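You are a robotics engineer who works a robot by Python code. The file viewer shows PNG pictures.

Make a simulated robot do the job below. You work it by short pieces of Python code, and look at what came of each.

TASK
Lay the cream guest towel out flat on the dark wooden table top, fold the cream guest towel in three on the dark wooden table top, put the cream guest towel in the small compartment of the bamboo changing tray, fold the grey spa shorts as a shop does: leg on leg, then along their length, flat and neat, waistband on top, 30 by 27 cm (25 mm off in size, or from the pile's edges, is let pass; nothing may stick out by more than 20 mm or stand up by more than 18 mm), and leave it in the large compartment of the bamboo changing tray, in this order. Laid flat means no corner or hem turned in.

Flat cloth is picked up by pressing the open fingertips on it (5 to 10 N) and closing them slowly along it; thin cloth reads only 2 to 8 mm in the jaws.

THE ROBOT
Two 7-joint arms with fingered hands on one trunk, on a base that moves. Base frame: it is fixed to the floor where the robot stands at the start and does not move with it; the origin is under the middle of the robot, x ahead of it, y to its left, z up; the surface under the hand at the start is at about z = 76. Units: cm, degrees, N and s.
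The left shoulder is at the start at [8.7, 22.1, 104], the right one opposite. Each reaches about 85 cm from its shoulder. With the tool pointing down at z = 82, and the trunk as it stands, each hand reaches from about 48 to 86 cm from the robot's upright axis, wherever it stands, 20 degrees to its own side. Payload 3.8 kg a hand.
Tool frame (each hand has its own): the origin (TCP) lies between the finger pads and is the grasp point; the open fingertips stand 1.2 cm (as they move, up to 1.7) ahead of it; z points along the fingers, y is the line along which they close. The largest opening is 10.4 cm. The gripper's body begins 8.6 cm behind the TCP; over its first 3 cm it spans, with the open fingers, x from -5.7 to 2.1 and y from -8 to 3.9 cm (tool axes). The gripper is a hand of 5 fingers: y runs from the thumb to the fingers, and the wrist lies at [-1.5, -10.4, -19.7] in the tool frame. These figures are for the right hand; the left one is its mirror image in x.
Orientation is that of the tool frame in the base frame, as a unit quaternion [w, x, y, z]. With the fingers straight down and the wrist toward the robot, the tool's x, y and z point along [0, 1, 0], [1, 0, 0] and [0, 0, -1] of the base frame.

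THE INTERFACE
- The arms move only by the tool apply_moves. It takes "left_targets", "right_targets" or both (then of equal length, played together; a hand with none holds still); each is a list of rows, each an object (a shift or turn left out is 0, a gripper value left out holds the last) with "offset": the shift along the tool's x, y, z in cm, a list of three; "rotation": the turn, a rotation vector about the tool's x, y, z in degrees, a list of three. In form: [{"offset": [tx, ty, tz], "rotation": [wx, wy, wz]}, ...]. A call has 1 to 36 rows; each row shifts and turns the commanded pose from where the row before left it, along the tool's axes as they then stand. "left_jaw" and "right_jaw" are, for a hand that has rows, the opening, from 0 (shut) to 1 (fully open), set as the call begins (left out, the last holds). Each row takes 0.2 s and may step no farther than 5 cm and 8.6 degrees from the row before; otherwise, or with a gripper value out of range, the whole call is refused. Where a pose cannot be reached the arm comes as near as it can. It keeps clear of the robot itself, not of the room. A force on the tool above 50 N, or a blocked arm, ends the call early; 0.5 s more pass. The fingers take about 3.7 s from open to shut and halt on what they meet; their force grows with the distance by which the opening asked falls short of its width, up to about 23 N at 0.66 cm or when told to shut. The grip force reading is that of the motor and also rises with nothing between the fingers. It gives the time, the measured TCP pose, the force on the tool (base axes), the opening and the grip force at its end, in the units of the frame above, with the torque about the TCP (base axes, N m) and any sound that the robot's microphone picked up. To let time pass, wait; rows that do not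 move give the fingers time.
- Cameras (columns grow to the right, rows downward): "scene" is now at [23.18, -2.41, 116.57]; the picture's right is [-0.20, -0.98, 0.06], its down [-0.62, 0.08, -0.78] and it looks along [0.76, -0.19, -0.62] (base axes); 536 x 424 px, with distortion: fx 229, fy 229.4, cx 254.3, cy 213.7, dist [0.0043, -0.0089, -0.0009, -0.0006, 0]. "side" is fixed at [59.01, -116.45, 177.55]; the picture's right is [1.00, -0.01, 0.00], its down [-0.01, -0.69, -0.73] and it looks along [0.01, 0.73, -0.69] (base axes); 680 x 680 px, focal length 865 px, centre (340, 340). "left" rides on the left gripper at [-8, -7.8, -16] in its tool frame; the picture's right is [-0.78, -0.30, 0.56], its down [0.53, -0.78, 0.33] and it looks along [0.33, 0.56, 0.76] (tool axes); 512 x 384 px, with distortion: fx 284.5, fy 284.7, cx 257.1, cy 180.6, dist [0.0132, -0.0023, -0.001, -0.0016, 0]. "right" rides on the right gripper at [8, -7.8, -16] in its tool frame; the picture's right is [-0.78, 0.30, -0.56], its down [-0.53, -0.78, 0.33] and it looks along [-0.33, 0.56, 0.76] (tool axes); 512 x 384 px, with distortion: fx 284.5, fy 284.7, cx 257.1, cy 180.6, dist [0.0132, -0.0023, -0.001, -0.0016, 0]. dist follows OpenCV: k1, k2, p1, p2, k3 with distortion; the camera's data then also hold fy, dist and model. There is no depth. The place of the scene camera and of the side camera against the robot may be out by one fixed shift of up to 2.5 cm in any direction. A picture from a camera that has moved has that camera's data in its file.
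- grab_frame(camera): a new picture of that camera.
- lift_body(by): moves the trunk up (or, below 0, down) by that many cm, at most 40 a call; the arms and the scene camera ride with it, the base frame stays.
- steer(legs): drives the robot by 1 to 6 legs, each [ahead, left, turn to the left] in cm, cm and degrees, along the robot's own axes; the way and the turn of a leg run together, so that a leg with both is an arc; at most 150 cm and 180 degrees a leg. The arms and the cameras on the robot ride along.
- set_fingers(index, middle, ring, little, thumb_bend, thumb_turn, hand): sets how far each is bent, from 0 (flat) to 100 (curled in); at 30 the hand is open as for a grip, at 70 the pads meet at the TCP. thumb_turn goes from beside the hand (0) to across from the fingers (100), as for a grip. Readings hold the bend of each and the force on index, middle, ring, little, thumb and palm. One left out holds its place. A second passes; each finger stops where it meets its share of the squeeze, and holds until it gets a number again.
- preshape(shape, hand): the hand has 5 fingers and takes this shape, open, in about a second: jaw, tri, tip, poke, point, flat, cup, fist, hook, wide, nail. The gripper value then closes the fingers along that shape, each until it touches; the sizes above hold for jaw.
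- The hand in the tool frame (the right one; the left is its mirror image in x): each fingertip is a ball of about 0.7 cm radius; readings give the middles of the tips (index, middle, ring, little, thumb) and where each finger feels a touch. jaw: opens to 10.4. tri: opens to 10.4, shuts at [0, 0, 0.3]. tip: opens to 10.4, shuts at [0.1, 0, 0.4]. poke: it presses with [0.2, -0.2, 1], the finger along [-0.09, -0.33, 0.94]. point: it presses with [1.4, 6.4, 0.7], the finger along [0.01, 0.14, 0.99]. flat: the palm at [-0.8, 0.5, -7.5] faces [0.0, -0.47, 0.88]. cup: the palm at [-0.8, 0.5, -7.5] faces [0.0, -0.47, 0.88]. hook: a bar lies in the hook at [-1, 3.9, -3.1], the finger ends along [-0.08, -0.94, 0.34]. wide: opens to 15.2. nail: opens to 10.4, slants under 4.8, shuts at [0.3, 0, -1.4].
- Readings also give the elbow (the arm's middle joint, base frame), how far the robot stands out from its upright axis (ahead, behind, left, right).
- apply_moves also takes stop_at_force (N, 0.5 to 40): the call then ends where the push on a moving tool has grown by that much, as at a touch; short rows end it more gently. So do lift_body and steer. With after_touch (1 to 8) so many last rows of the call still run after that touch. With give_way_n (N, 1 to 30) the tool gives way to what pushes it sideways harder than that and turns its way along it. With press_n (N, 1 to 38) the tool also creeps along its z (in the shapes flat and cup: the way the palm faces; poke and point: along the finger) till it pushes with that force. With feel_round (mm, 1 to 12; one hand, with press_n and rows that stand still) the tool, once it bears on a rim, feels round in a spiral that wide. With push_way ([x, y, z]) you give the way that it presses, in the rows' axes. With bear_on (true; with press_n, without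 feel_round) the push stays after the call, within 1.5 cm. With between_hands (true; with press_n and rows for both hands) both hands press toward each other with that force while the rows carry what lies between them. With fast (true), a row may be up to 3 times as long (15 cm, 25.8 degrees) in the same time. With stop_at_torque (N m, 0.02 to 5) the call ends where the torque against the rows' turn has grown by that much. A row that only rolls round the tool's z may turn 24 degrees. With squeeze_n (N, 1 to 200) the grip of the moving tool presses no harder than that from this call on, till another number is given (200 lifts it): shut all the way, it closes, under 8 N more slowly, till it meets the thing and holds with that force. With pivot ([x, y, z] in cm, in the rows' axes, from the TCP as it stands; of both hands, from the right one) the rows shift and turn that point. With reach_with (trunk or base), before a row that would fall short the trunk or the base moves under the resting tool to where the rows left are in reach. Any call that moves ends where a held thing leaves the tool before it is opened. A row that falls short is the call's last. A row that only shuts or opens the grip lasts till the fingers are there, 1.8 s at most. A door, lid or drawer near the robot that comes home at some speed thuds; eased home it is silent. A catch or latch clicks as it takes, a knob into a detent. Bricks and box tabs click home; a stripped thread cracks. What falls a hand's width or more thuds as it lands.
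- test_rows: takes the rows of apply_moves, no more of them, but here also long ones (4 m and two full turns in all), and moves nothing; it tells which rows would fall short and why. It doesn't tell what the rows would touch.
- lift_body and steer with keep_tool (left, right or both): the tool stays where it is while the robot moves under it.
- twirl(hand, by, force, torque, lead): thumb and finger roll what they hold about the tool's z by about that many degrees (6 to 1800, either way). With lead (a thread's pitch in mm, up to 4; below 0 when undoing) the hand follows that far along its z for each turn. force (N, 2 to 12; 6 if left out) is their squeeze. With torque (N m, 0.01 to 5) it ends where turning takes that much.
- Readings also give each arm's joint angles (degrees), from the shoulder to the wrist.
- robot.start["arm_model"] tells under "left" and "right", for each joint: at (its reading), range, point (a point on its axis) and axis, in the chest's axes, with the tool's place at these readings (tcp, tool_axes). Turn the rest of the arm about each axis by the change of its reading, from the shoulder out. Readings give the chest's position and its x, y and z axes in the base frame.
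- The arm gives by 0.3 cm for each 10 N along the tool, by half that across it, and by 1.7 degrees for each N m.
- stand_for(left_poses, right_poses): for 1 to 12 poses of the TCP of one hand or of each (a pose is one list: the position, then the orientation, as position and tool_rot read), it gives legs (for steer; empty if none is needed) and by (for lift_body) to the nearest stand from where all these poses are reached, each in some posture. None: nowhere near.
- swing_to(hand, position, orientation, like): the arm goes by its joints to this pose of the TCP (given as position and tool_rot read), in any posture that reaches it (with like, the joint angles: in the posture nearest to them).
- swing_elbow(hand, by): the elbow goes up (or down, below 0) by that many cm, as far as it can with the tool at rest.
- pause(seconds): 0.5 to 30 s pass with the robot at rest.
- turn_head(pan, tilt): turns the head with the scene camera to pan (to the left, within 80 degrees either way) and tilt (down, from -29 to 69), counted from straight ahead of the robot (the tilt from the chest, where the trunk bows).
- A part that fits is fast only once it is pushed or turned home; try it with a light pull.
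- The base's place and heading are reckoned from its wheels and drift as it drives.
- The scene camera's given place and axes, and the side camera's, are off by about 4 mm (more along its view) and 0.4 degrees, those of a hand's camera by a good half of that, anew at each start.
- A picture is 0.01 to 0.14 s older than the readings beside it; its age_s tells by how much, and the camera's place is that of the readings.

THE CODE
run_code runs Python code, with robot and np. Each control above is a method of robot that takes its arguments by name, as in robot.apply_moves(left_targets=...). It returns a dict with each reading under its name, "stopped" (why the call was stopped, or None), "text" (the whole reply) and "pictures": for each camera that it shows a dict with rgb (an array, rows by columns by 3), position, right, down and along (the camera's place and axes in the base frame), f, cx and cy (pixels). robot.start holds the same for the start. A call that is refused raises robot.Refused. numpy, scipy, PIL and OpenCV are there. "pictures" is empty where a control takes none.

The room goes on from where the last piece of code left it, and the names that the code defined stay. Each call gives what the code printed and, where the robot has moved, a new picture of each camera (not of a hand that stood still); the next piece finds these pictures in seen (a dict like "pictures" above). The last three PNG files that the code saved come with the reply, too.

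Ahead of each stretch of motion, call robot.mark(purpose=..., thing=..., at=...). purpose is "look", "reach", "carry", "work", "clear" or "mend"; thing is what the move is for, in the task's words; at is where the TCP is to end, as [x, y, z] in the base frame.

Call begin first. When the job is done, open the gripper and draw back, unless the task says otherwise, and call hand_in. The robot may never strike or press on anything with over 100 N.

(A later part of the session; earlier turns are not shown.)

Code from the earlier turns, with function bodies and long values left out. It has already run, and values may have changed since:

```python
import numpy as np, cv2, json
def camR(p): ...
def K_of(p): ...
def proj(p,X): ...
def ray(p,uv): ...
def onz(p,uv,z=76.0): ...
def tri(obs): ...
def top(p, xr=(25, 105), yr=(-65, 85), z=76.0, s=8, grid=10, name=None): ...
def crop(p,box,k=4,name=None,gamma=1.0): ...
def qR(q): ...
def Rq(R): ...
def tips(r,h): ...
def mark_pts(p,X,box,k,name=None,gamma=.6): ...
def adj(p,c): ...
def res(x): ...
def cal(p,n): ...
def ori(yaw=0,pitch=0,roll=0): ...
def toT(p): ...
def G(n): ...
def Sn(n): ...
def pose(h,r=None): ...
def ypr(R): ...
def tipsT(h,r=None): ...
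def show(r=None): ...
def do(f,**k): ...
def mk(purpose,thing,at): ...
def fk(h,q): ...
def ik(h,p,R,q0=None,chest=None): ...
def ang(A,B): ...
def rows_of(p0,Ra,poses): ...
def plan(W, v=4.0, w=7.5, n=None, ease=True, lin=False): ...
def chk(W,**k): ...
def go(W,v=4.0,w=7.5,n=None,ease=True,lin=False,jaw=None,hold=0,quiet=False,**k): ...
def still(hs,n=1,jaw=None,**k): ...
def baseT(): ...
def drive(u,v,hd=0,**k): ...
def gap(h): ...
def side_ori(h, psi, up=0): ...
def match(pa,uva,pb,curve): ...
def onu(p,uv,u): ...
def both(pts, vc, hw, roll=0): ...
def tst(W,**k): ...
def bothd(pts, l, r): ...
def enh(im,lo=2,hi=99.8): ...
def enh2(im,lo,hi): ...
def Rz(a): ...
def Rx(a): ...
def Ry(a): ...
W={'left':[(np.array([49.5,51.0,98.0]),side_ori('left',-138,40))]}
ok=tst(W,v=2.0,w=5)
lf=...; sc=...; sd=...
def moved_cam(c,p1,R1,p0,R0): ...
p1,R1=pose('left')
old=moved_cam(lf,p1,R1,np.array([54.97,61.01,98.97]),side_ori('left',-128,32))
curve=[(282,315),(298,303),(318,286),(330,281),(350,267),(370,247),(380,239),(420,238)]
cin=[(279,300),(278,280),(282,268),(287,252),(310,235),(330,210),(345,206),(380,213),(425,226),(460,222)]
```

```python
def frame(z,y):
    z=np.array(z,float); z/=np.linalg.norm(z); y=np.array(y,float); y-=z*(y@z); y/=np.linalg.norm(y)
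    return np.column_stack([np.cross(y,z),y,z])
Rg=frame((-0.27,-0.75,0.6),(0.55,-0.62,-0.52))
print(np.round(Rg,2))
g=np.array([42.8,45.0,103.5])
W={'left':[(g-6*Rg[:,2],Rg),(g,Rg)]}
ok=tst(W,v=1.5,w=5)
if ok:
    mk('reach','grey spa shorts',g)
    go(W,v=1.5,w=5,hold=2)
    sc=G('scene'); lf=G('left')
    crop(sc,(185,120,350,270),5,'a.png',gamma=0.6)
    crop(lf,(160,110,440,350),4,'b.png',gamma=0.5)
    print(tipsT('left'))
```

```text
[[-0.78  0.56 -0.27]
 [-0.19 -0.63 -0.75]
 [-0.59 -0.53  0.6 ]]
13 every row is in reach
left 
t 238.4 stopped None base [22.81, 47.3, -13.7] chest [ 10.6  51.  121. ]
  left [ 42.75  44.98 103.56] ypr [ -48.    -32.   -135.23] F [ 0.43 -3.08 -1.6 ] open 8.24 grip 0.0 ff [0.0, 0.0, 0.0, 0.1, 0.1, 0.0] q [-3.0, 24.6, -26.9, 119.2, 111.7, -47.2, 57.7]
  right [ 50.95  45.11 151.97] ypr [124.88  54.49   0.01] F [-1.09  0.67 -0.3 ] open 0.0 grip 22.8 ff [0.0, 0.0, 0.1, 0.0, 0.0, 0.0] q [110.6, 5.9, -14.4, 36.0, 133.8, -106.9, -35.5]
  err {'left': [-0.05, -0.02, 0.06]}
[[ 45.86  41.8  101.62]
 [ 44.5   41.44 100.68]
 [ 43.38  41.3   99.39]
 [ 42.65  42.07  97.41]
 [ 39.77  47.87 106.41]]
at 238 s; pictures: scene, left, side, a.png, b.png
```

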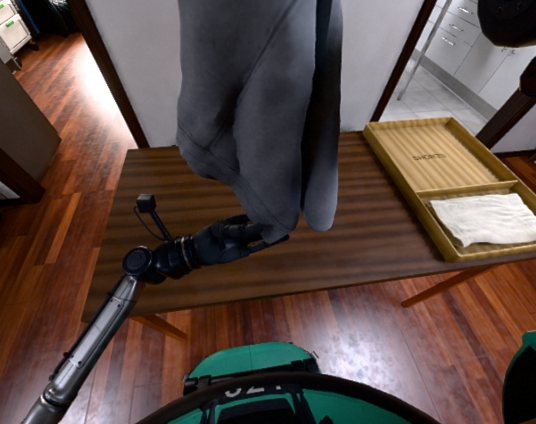

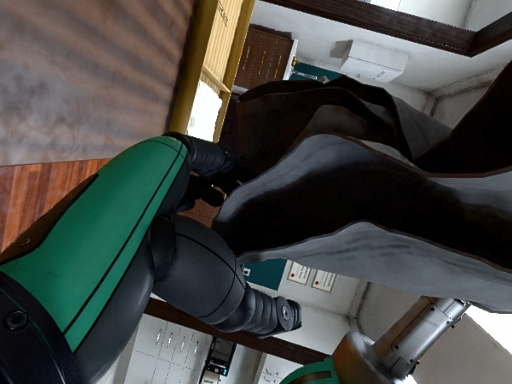

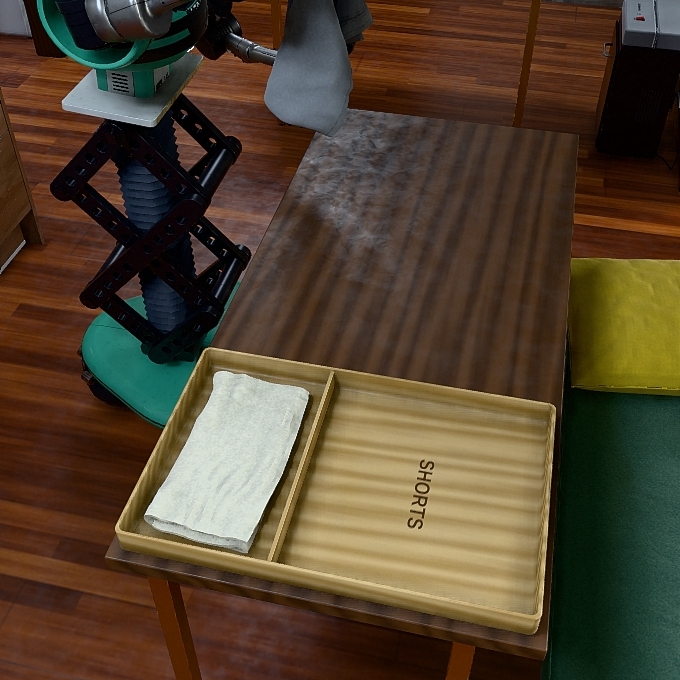

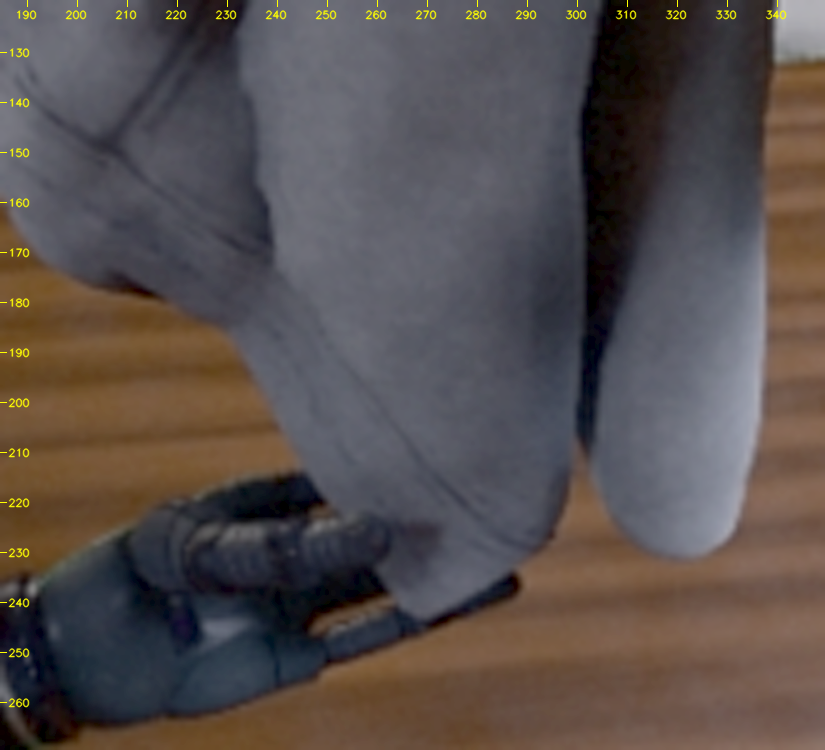

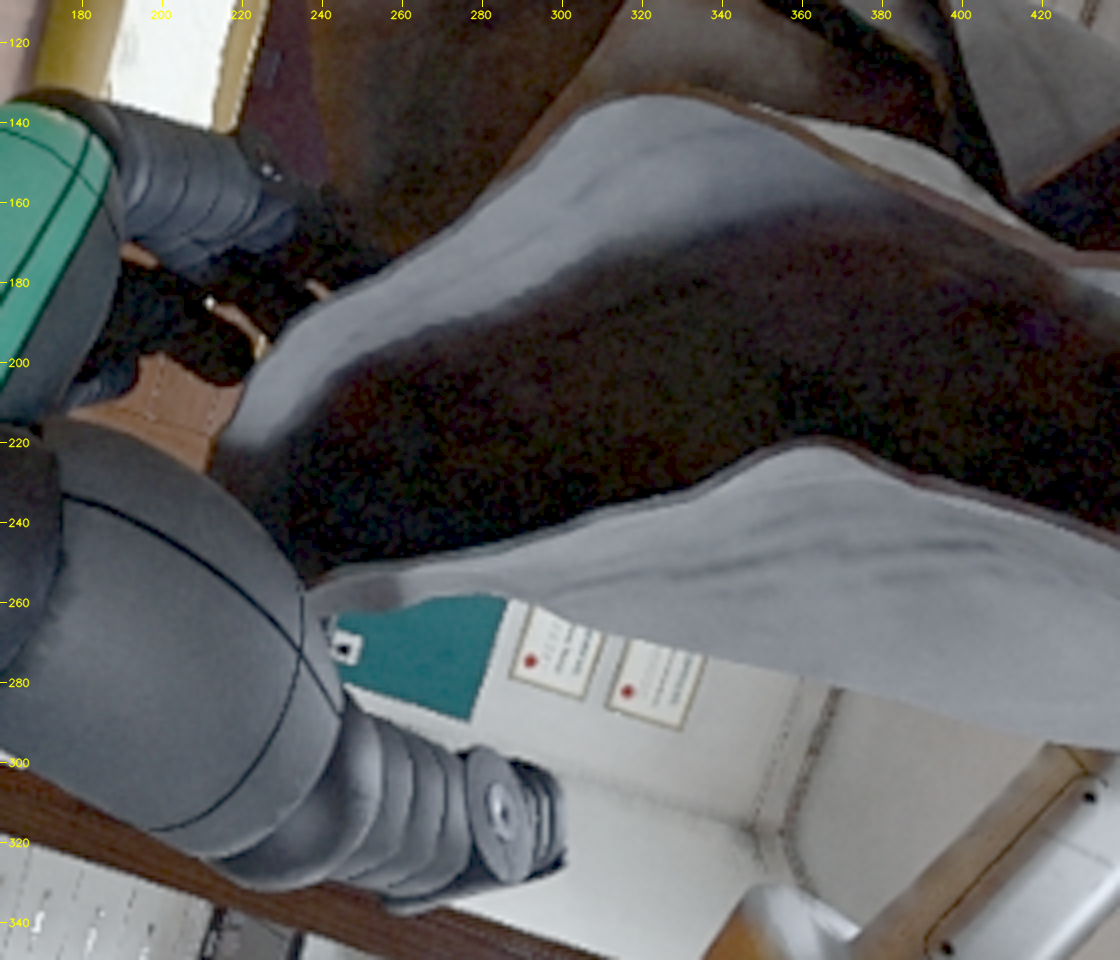

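```python
print(proj(sc,pose('left')[0]))
mk('reach','grey spa shorts',pose('left')[0])
still(['left'],n=12,jaw={'left':0.0})
print(gap('left'))
sc=G('scene'); lf=G('left')
crop(sc,(185,120,350,270),5,'a.png',gamma=0.6)
crop(lf,(160,110,440,350),4,'b.png',gamma=0.5)
```

```text
[[274.48 217.77]]
[1.28 1.17 1.13]
at 245 s; pictures: scene, left, side, a.png, b.png
```

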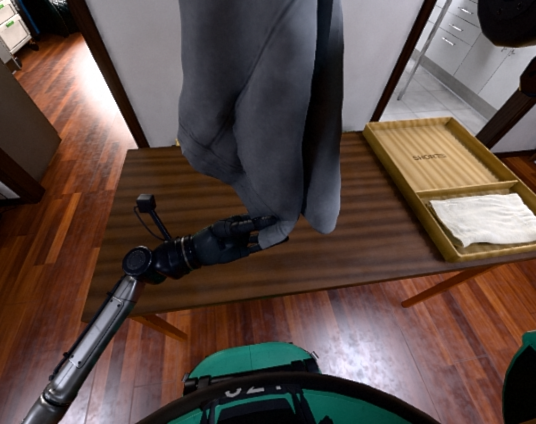

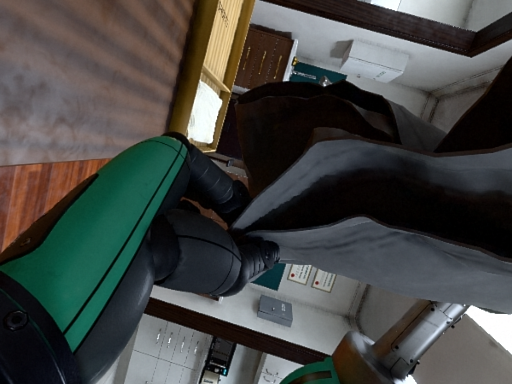

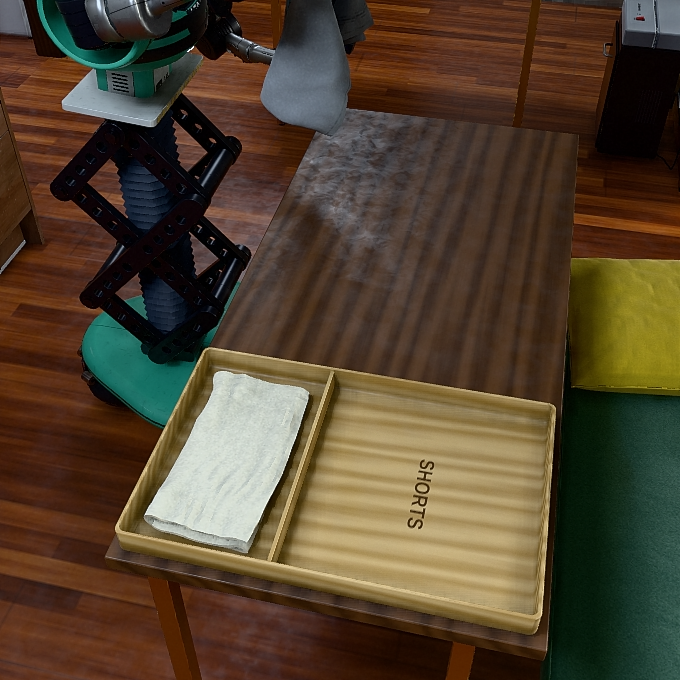

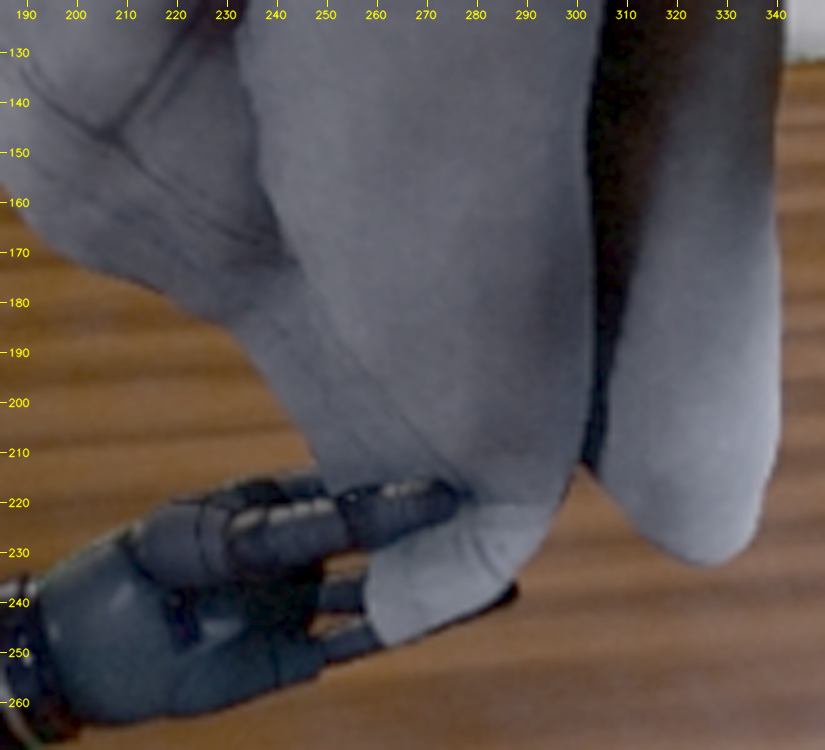

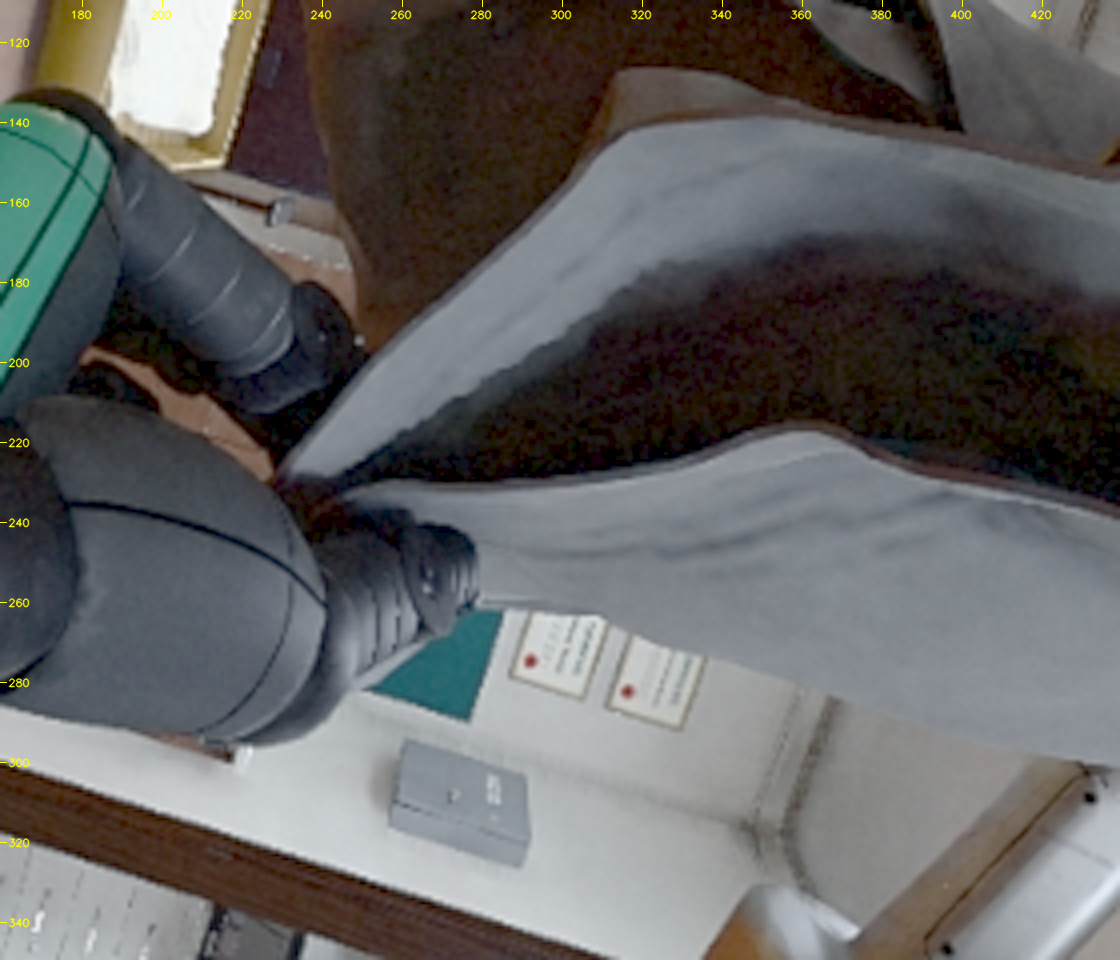

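```python
A=lambda *a: np.array(a,float)
W={'left':[(A(52,61,104),side_ori('left',-112,12)),(A(59,68,120),side_ori('left',-95,-12)),(A(60,60,139),side_ori('left',-90,-35))],
   'right':[(A(53,39,146),ori(110,55,10)),(A(56,30,133),side_ori('right',85,-20)),(A(57,24,116),side_ori('right',72,-10))]}
ok=tst(W,v=3.5,w=7)
for h in W:
    for p,R in W[h]: print(h,*[np.round(x) for x in ik(h,p,R)])
```

```text
30 every row is in reach
left 
left [  3.  25.  -1. 105. 121. -65.  16.] 0.0
left [ 25.  51.   2. 114. 106. -57.  48.] 0.0
left [ 88.  37. -26.  98.  82. -88.  73.] 0.0
right [  96.   16.  -12.   52.  134. -105.  -28.] 0.0
right [ 53.  32.  15. 115.  79. -97.  70.] 0.0
right [ 22.   5.  38. 126.  68. -91.  47.] 0.0
at 245 s; pictures: scene, side
```

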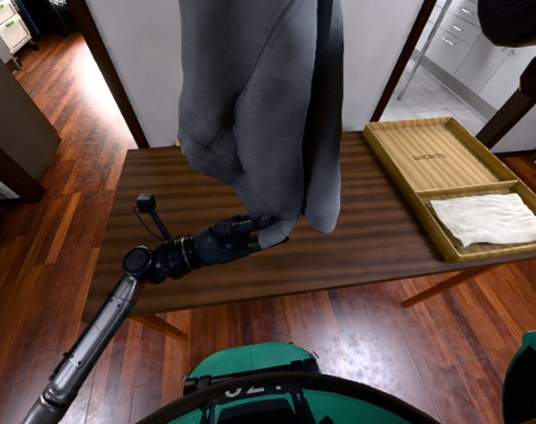

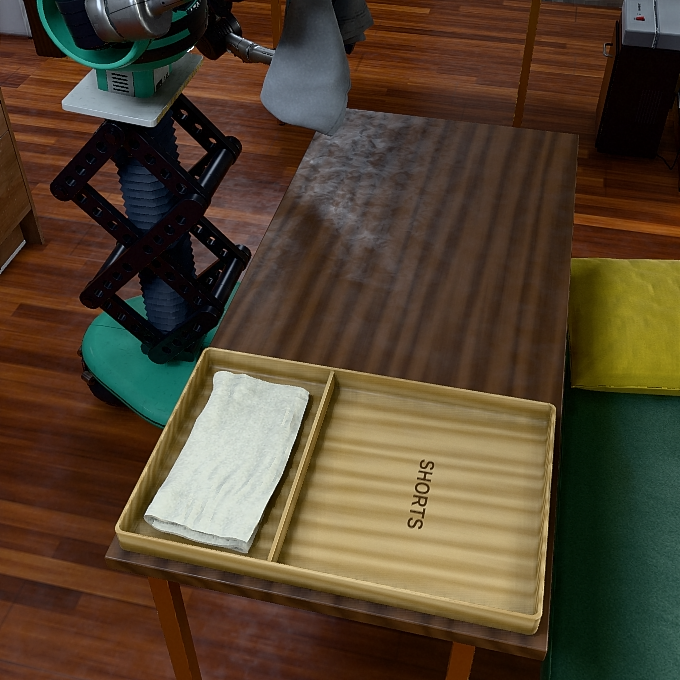

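```python
mk('work','grey spa shorts',[60,60,139])
go(W,v=3.5,w=7,hold=2)
do(robot.turn_head,pan=-3,tilt=25)
print(gap('left'),gap('right'))
sc=G('scene'); crop(sc,(130,20,430,400),3,'a.png',gamma=0.65)
```

```text
t 251.8 stopped None base [22.81, 47.3, -13.8] chest [ 10.59  50.99 121.01]
  left [ 60.17  59.89 138.87] ypr [  0.1   -0.23 -55.24] F [-0.35 -1.52 -1.3 ] open 0.0 grip 22.8 ff [0.0, 0.0, 0.1, 0.0, 0.0, 0.0] q [90.2, 40.1, -30.4, 97.9, 85.4, -84.4, 73.8]
  right [ 56.92  24.2  115.88] ypr [-17.69   0.1   80.26] F [-1.09  0.25  1.8 ] open 0.0 grip 23.0 ff [0.1, 0.1, 0.0, 0.1, 0.1, 0.0] q [-7.8, 44.5, 31.8, 126.3, 93.7, -48.8, 53.6]
  err {'left': [0.17, -0.11, -0.13], 'right': [-0.08, 0.2, -0.12]}
[1.32 1.06 1.02] [1.49 1.52 0.86]
at 253 s; pictures: scene, right, left, side, a.png
```

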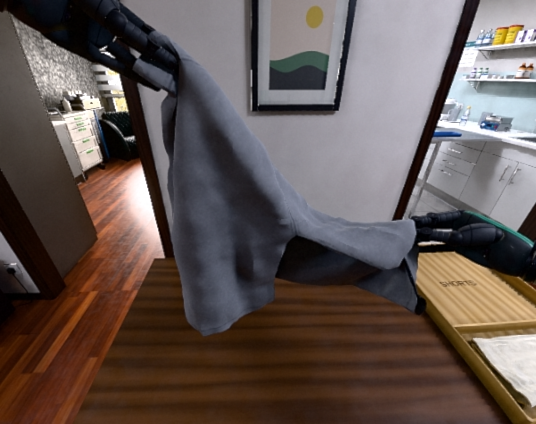

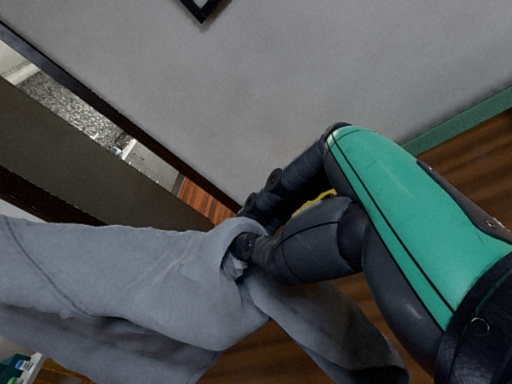

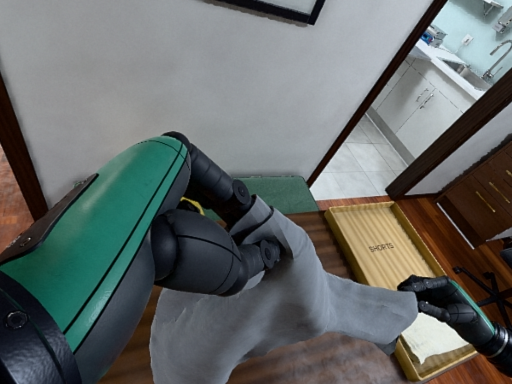

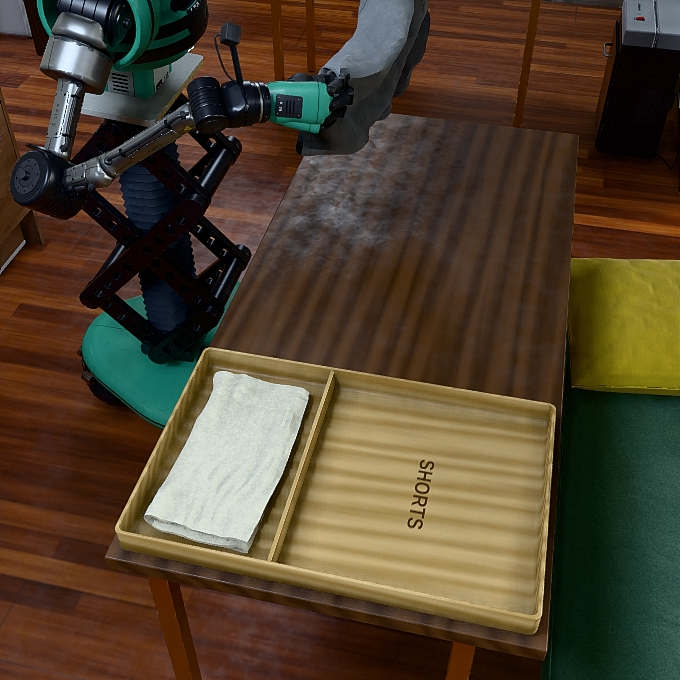

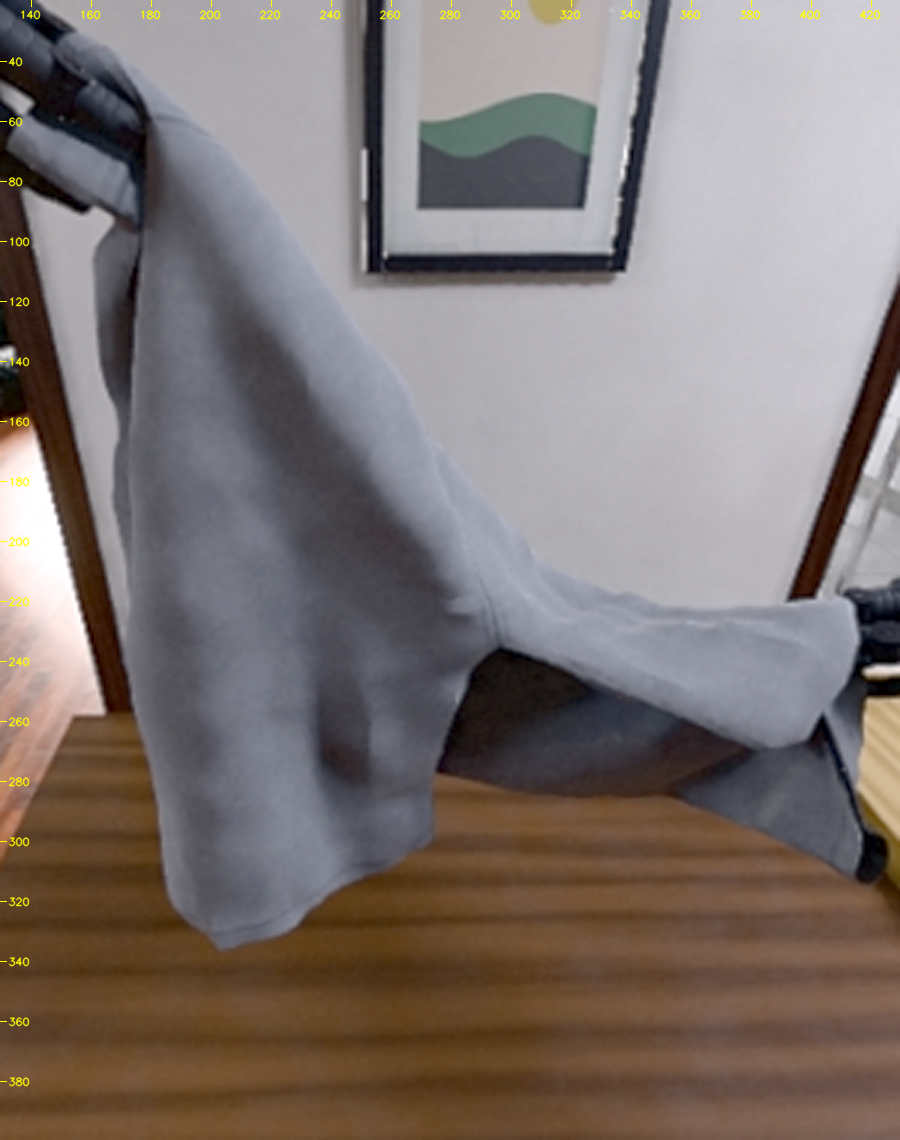

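```python
mk('clear','grey spa shorts',[60,26,110])
go({'right':[(A(60,27,110),side_ori('right',75,-10))]},n=7,jaw={'right':0.6},hold=8)
print(gap('left'))
sc=G('scene'); crop(sc,(110,20,360,400),3,'a.png',gamma=0.65)
sd=G('side'); crop(sd,(300,0,520,260),4,'b.png',gamma=0.7)
```

```text
t 256.5 stopped None base [22.81, 47.3, -13.8] chest [ 10.6   50.99 121.01]
  left [ 60.18  59.9  138.85] ypr [  0.1   -0.23 -55.24] F [-0.18 -1.38 -1.8 ] open 0.0 grip 22.7 ff [0.0, 0.0, 0.1, 0.1, 0.1, 0.0] q [90.2, 40.1, -30.4, 98.0, 85.4, -84.4, 73.8]
  right [ 59.98  27.05 109.93] ypr [-14.59  -0.32  80.16] F [-1.21 -0.09  2.5 ] open 6.09 grip 0.0 ff [0.1, 0.0, 0.0, 0.1, 0.0, 0.0] q [-3.0, 42.0, 18.4, 119.5, 93.2, -44.6, 44.3]
  err {'right': [-0.02, 0.05, -0.07]}
[1.32 1.06 1.02]
at 257 s; pictures: scene, right, side, a.png, b.png
```

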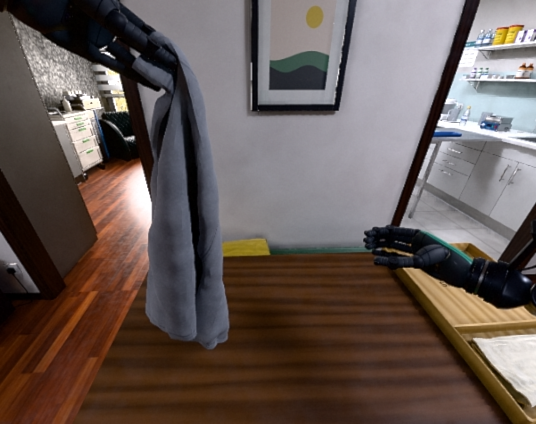

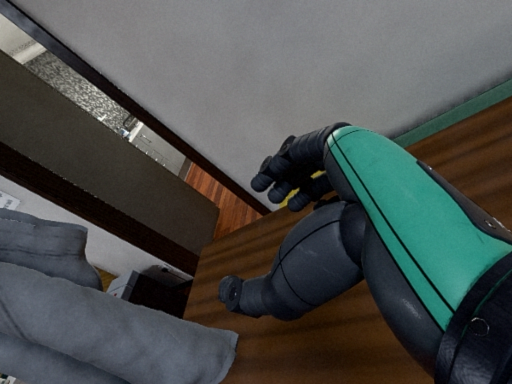

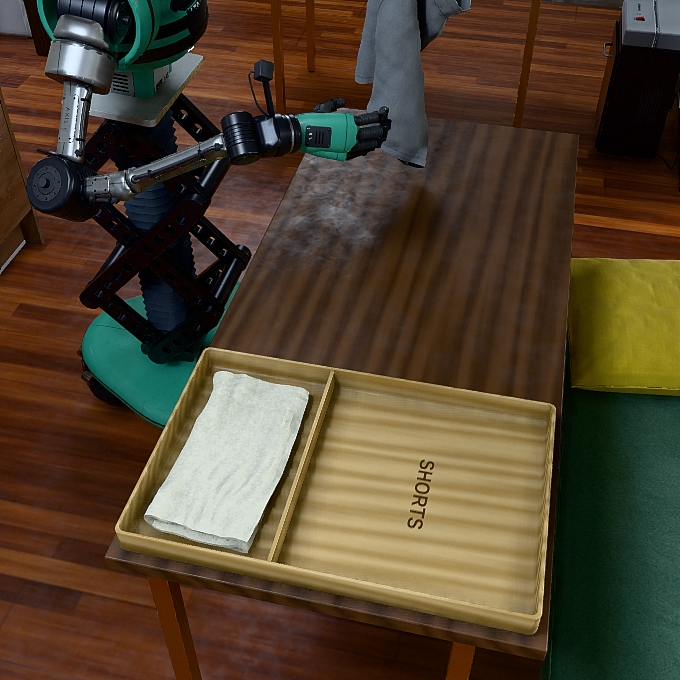

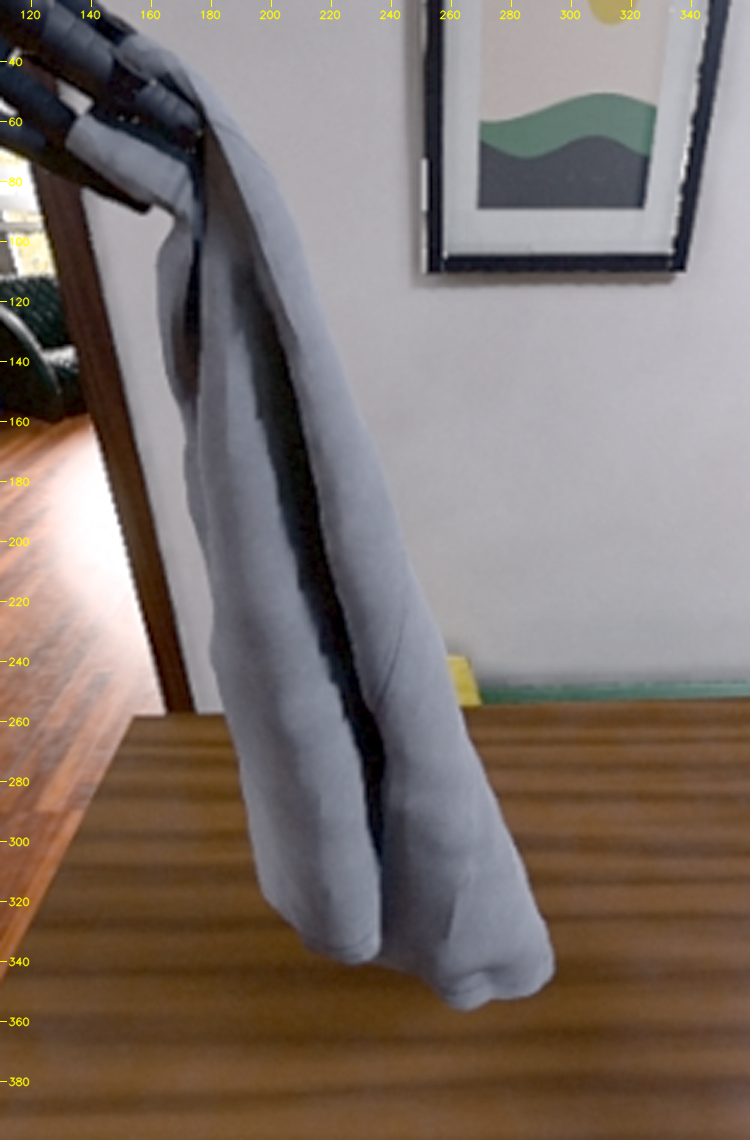

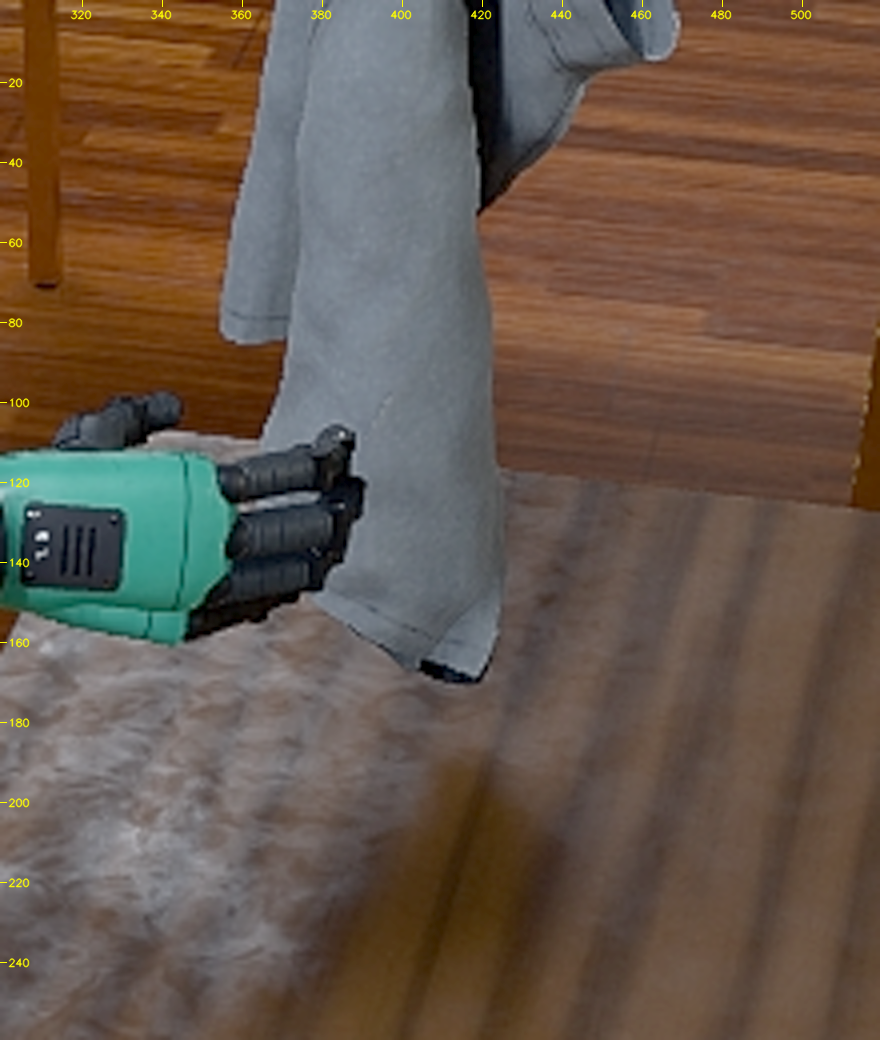

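```python
sd=G('side'); rt=G('right')
print(tri([(sd,(466,13)),(rt,(86,227))]))
W={'left':[(A(61,57,139),ori(-95,35,0))]}
ok=tst(W,v=2.5,w=6)
print(ik('left',*W['left'][0]))
if ok:
    mk('work','grey spa shorts',[61,57,139])
    go(W,v=2.5,w=6,hold=6)
    print(gap('left'))
    sc=G('scene'); crop(sc,(120,20,370,400),3,'a.png',gamma=0.65)
    sd=G('side'); crop(sd,(300,0,520,260),4,'b.png',gamma=0.7)
    rt=G('right'); crop(rt,(0,100,300,384),3,'c.png',gamma=0.7)
```

```text
(array([ 72.18,  61.11, 113.4 ]), [array([-0.2, -1.1]), array([ 1.4, -0. ])])
18 every row is in reach
left 
(array([ 96.2 ,  15.35, -19.96,  56.99, 107.22, -99.83, -36.72]), np.float64(0.008172750120202946))
t 266.0 stopped None base [22.81, 47.3, -13.7] chest [ 10.6   51.   121.01]
  left [ 61.04  57.04 138.98] ypr [-95.16  34.68  -0.08] F [-0.39 -0.51 -1.8 ] open 0.0 grip 23.3 ff [0.0, 0.0, 0.0, 0.0, 0.1, 0.0] q [96.9, 15.9, -21.4, 56.4, 108.5, -99.6, -37.1]
  right [ 59.94  27.06 109.98] ypr [-14.59  -0.32  80.16] F [-1.53 -0.06  2.3 ] open 6.09 grip 0.0 ff [0.1, 0.0, 0.0, 0.1, 0.1, 0.1] q [-3.1, 42.1, 18.5, 119.6, 93.2, -44.7, 44.3]
  err {'left': [0.04, 0.04, -0.02]}
[1.32 1.06 1.02]
at 267 s; pictures: scene, left, side, a.png, b.png, c.png
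```

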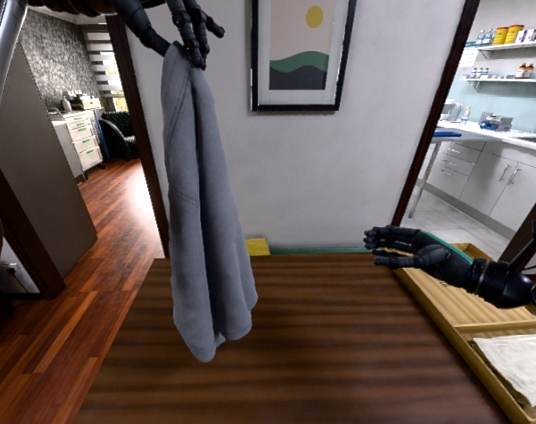

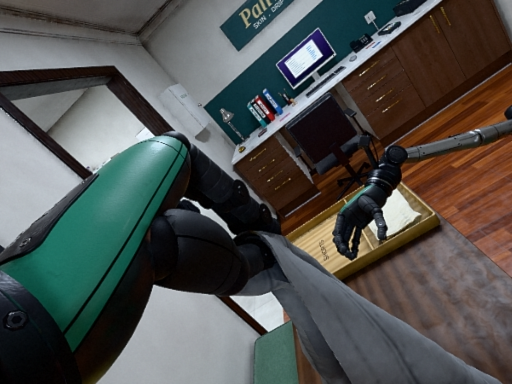

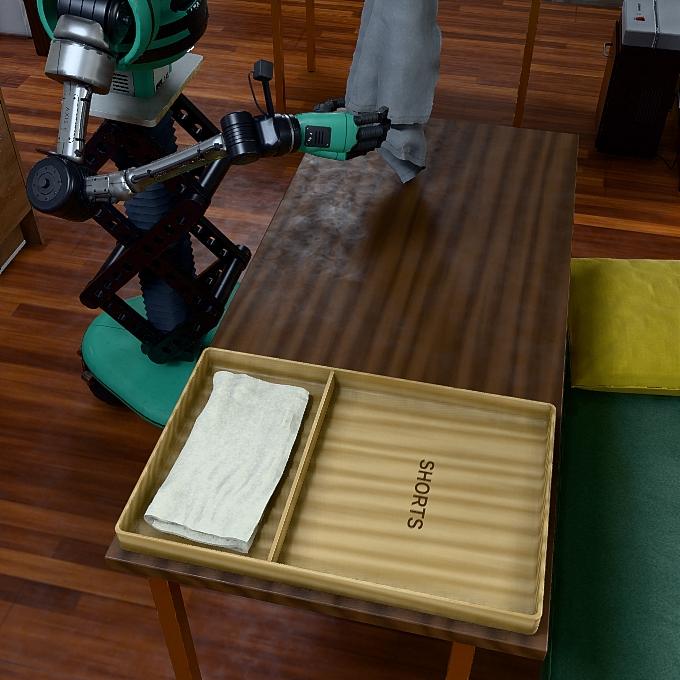

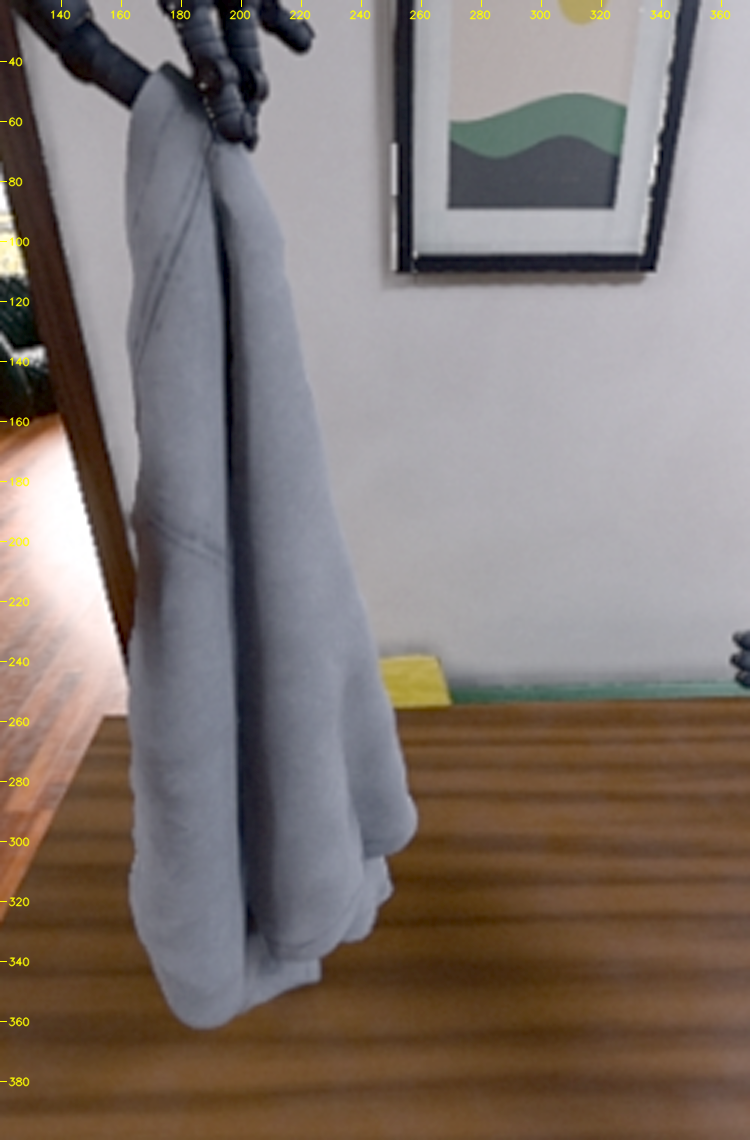

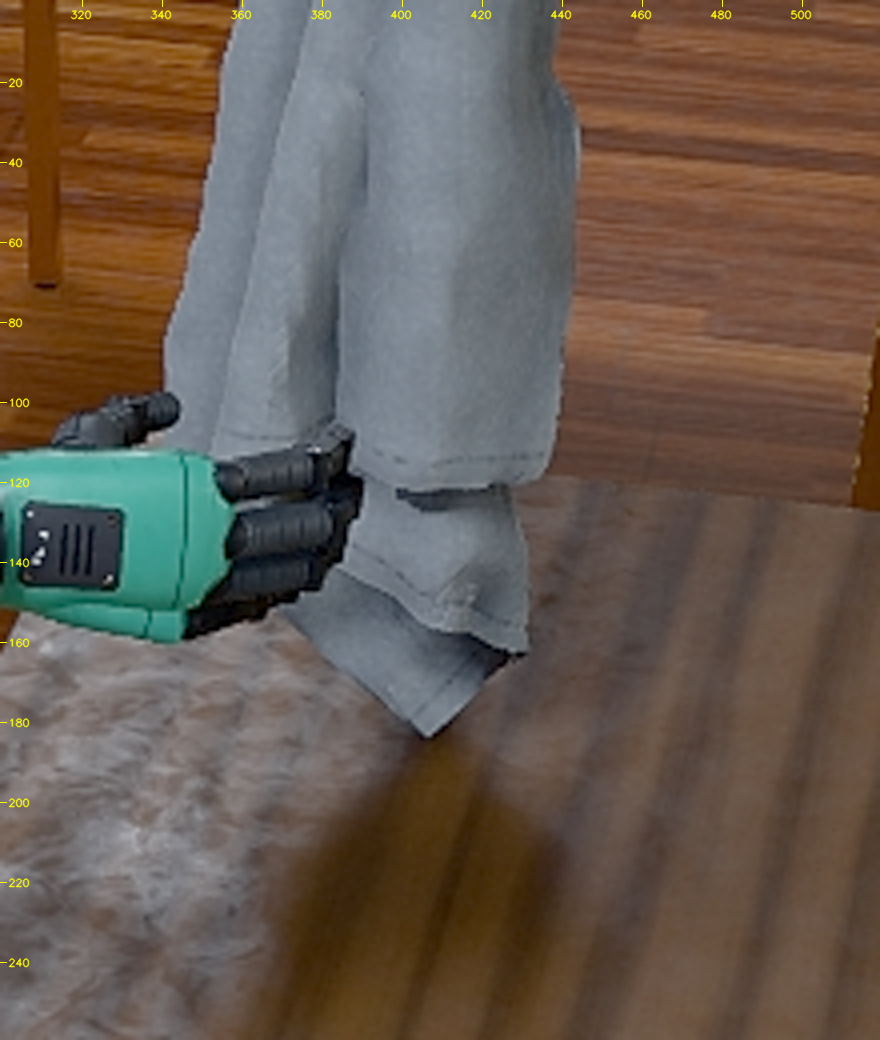

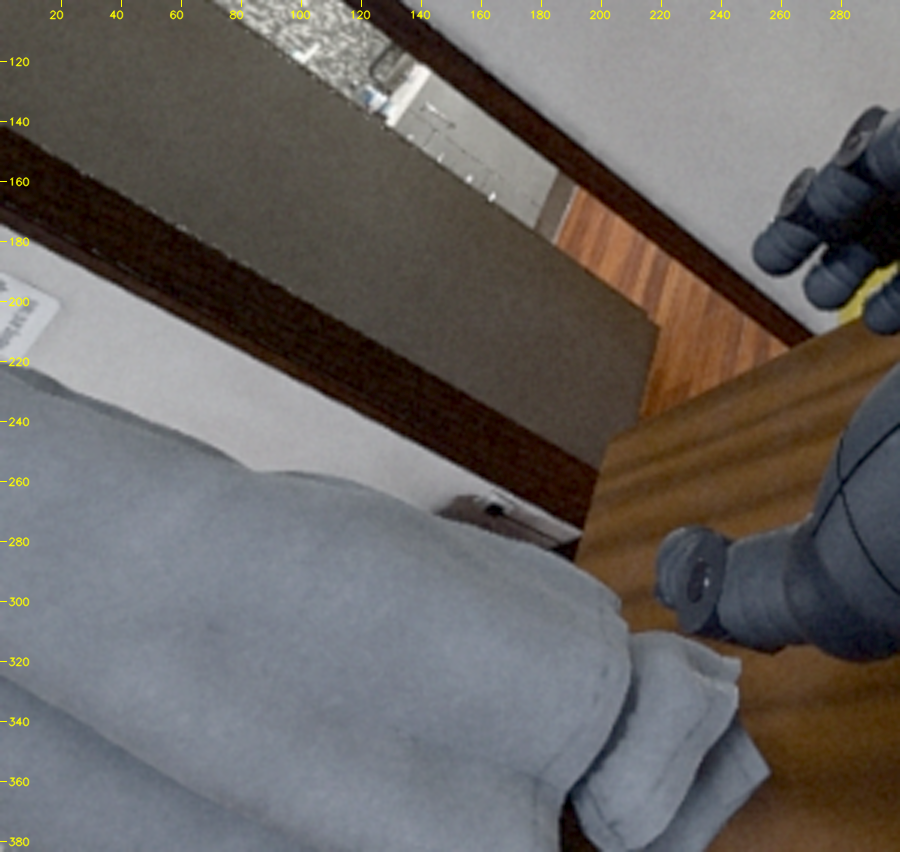

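```python
W={'left':[(A(64,57,139),ori(-35,38,0)),(A(66,56,139),ori(25,38,0))]}
ok=tst(W,v=2.5,w=7)
print(ik('left',*W['left'][1]))
if ok:
    mk('work','grey spa shorts',[66,56,139])
    go(W,v=2.5,w=7,hold=6)
    print(gap('left'))
    sc=G('scene'); crop(sc,(120,20,370,400),3,'a.png',gamma=0.65)
    sd=G('side'); crop(sd,(300,0,520,260),4,'b.png',gamma=0.7)
    rt=G('right'); crop(rt,(0,100,300,384),3,'c.png',gamma=0.7)
```

```text
20 every row is in reach
left 
(array([ 117.1 ,   13.62,  -68.59,   87.64,   29.23, -113.  ,   67.88]), np.float64(0.0020109888686254645))
t 276.0 stopped None base [22.81, 47.3, -13.7] chest [ 10.6   50.99 121.02]
  left [ 65.97  55.99 139.01] ypr [24.94 38.02  0.18] F [ 0.8  -2.48 -2.7 ] open 0.0 grip 23.1 ff [0.0, 0.1, 0.0, 0.1, 0.1, 0.0] q [112.9, 11.7, -63.4, 87.6, 22.9, -114.9, 63.8]
  right [ 59.94  27.05 109.98] ypr [-14.59  -0.32  80.16] F [-1.16  0.13  2.2 ] open 6.09 grip 0.1 ff [0.0, 0.1, 0.0, 0.0, 0.0, 0.0] q [-3.1, 42.0, 18.5, 119.5, 93.2, -44.7, 44.3]
  err {'left': [-0.03, -0.01, 0.01]}
[1.32 1.06 1.02]
at 277 s; pictures: scene, left, side, a.png, b.png, c.png
```

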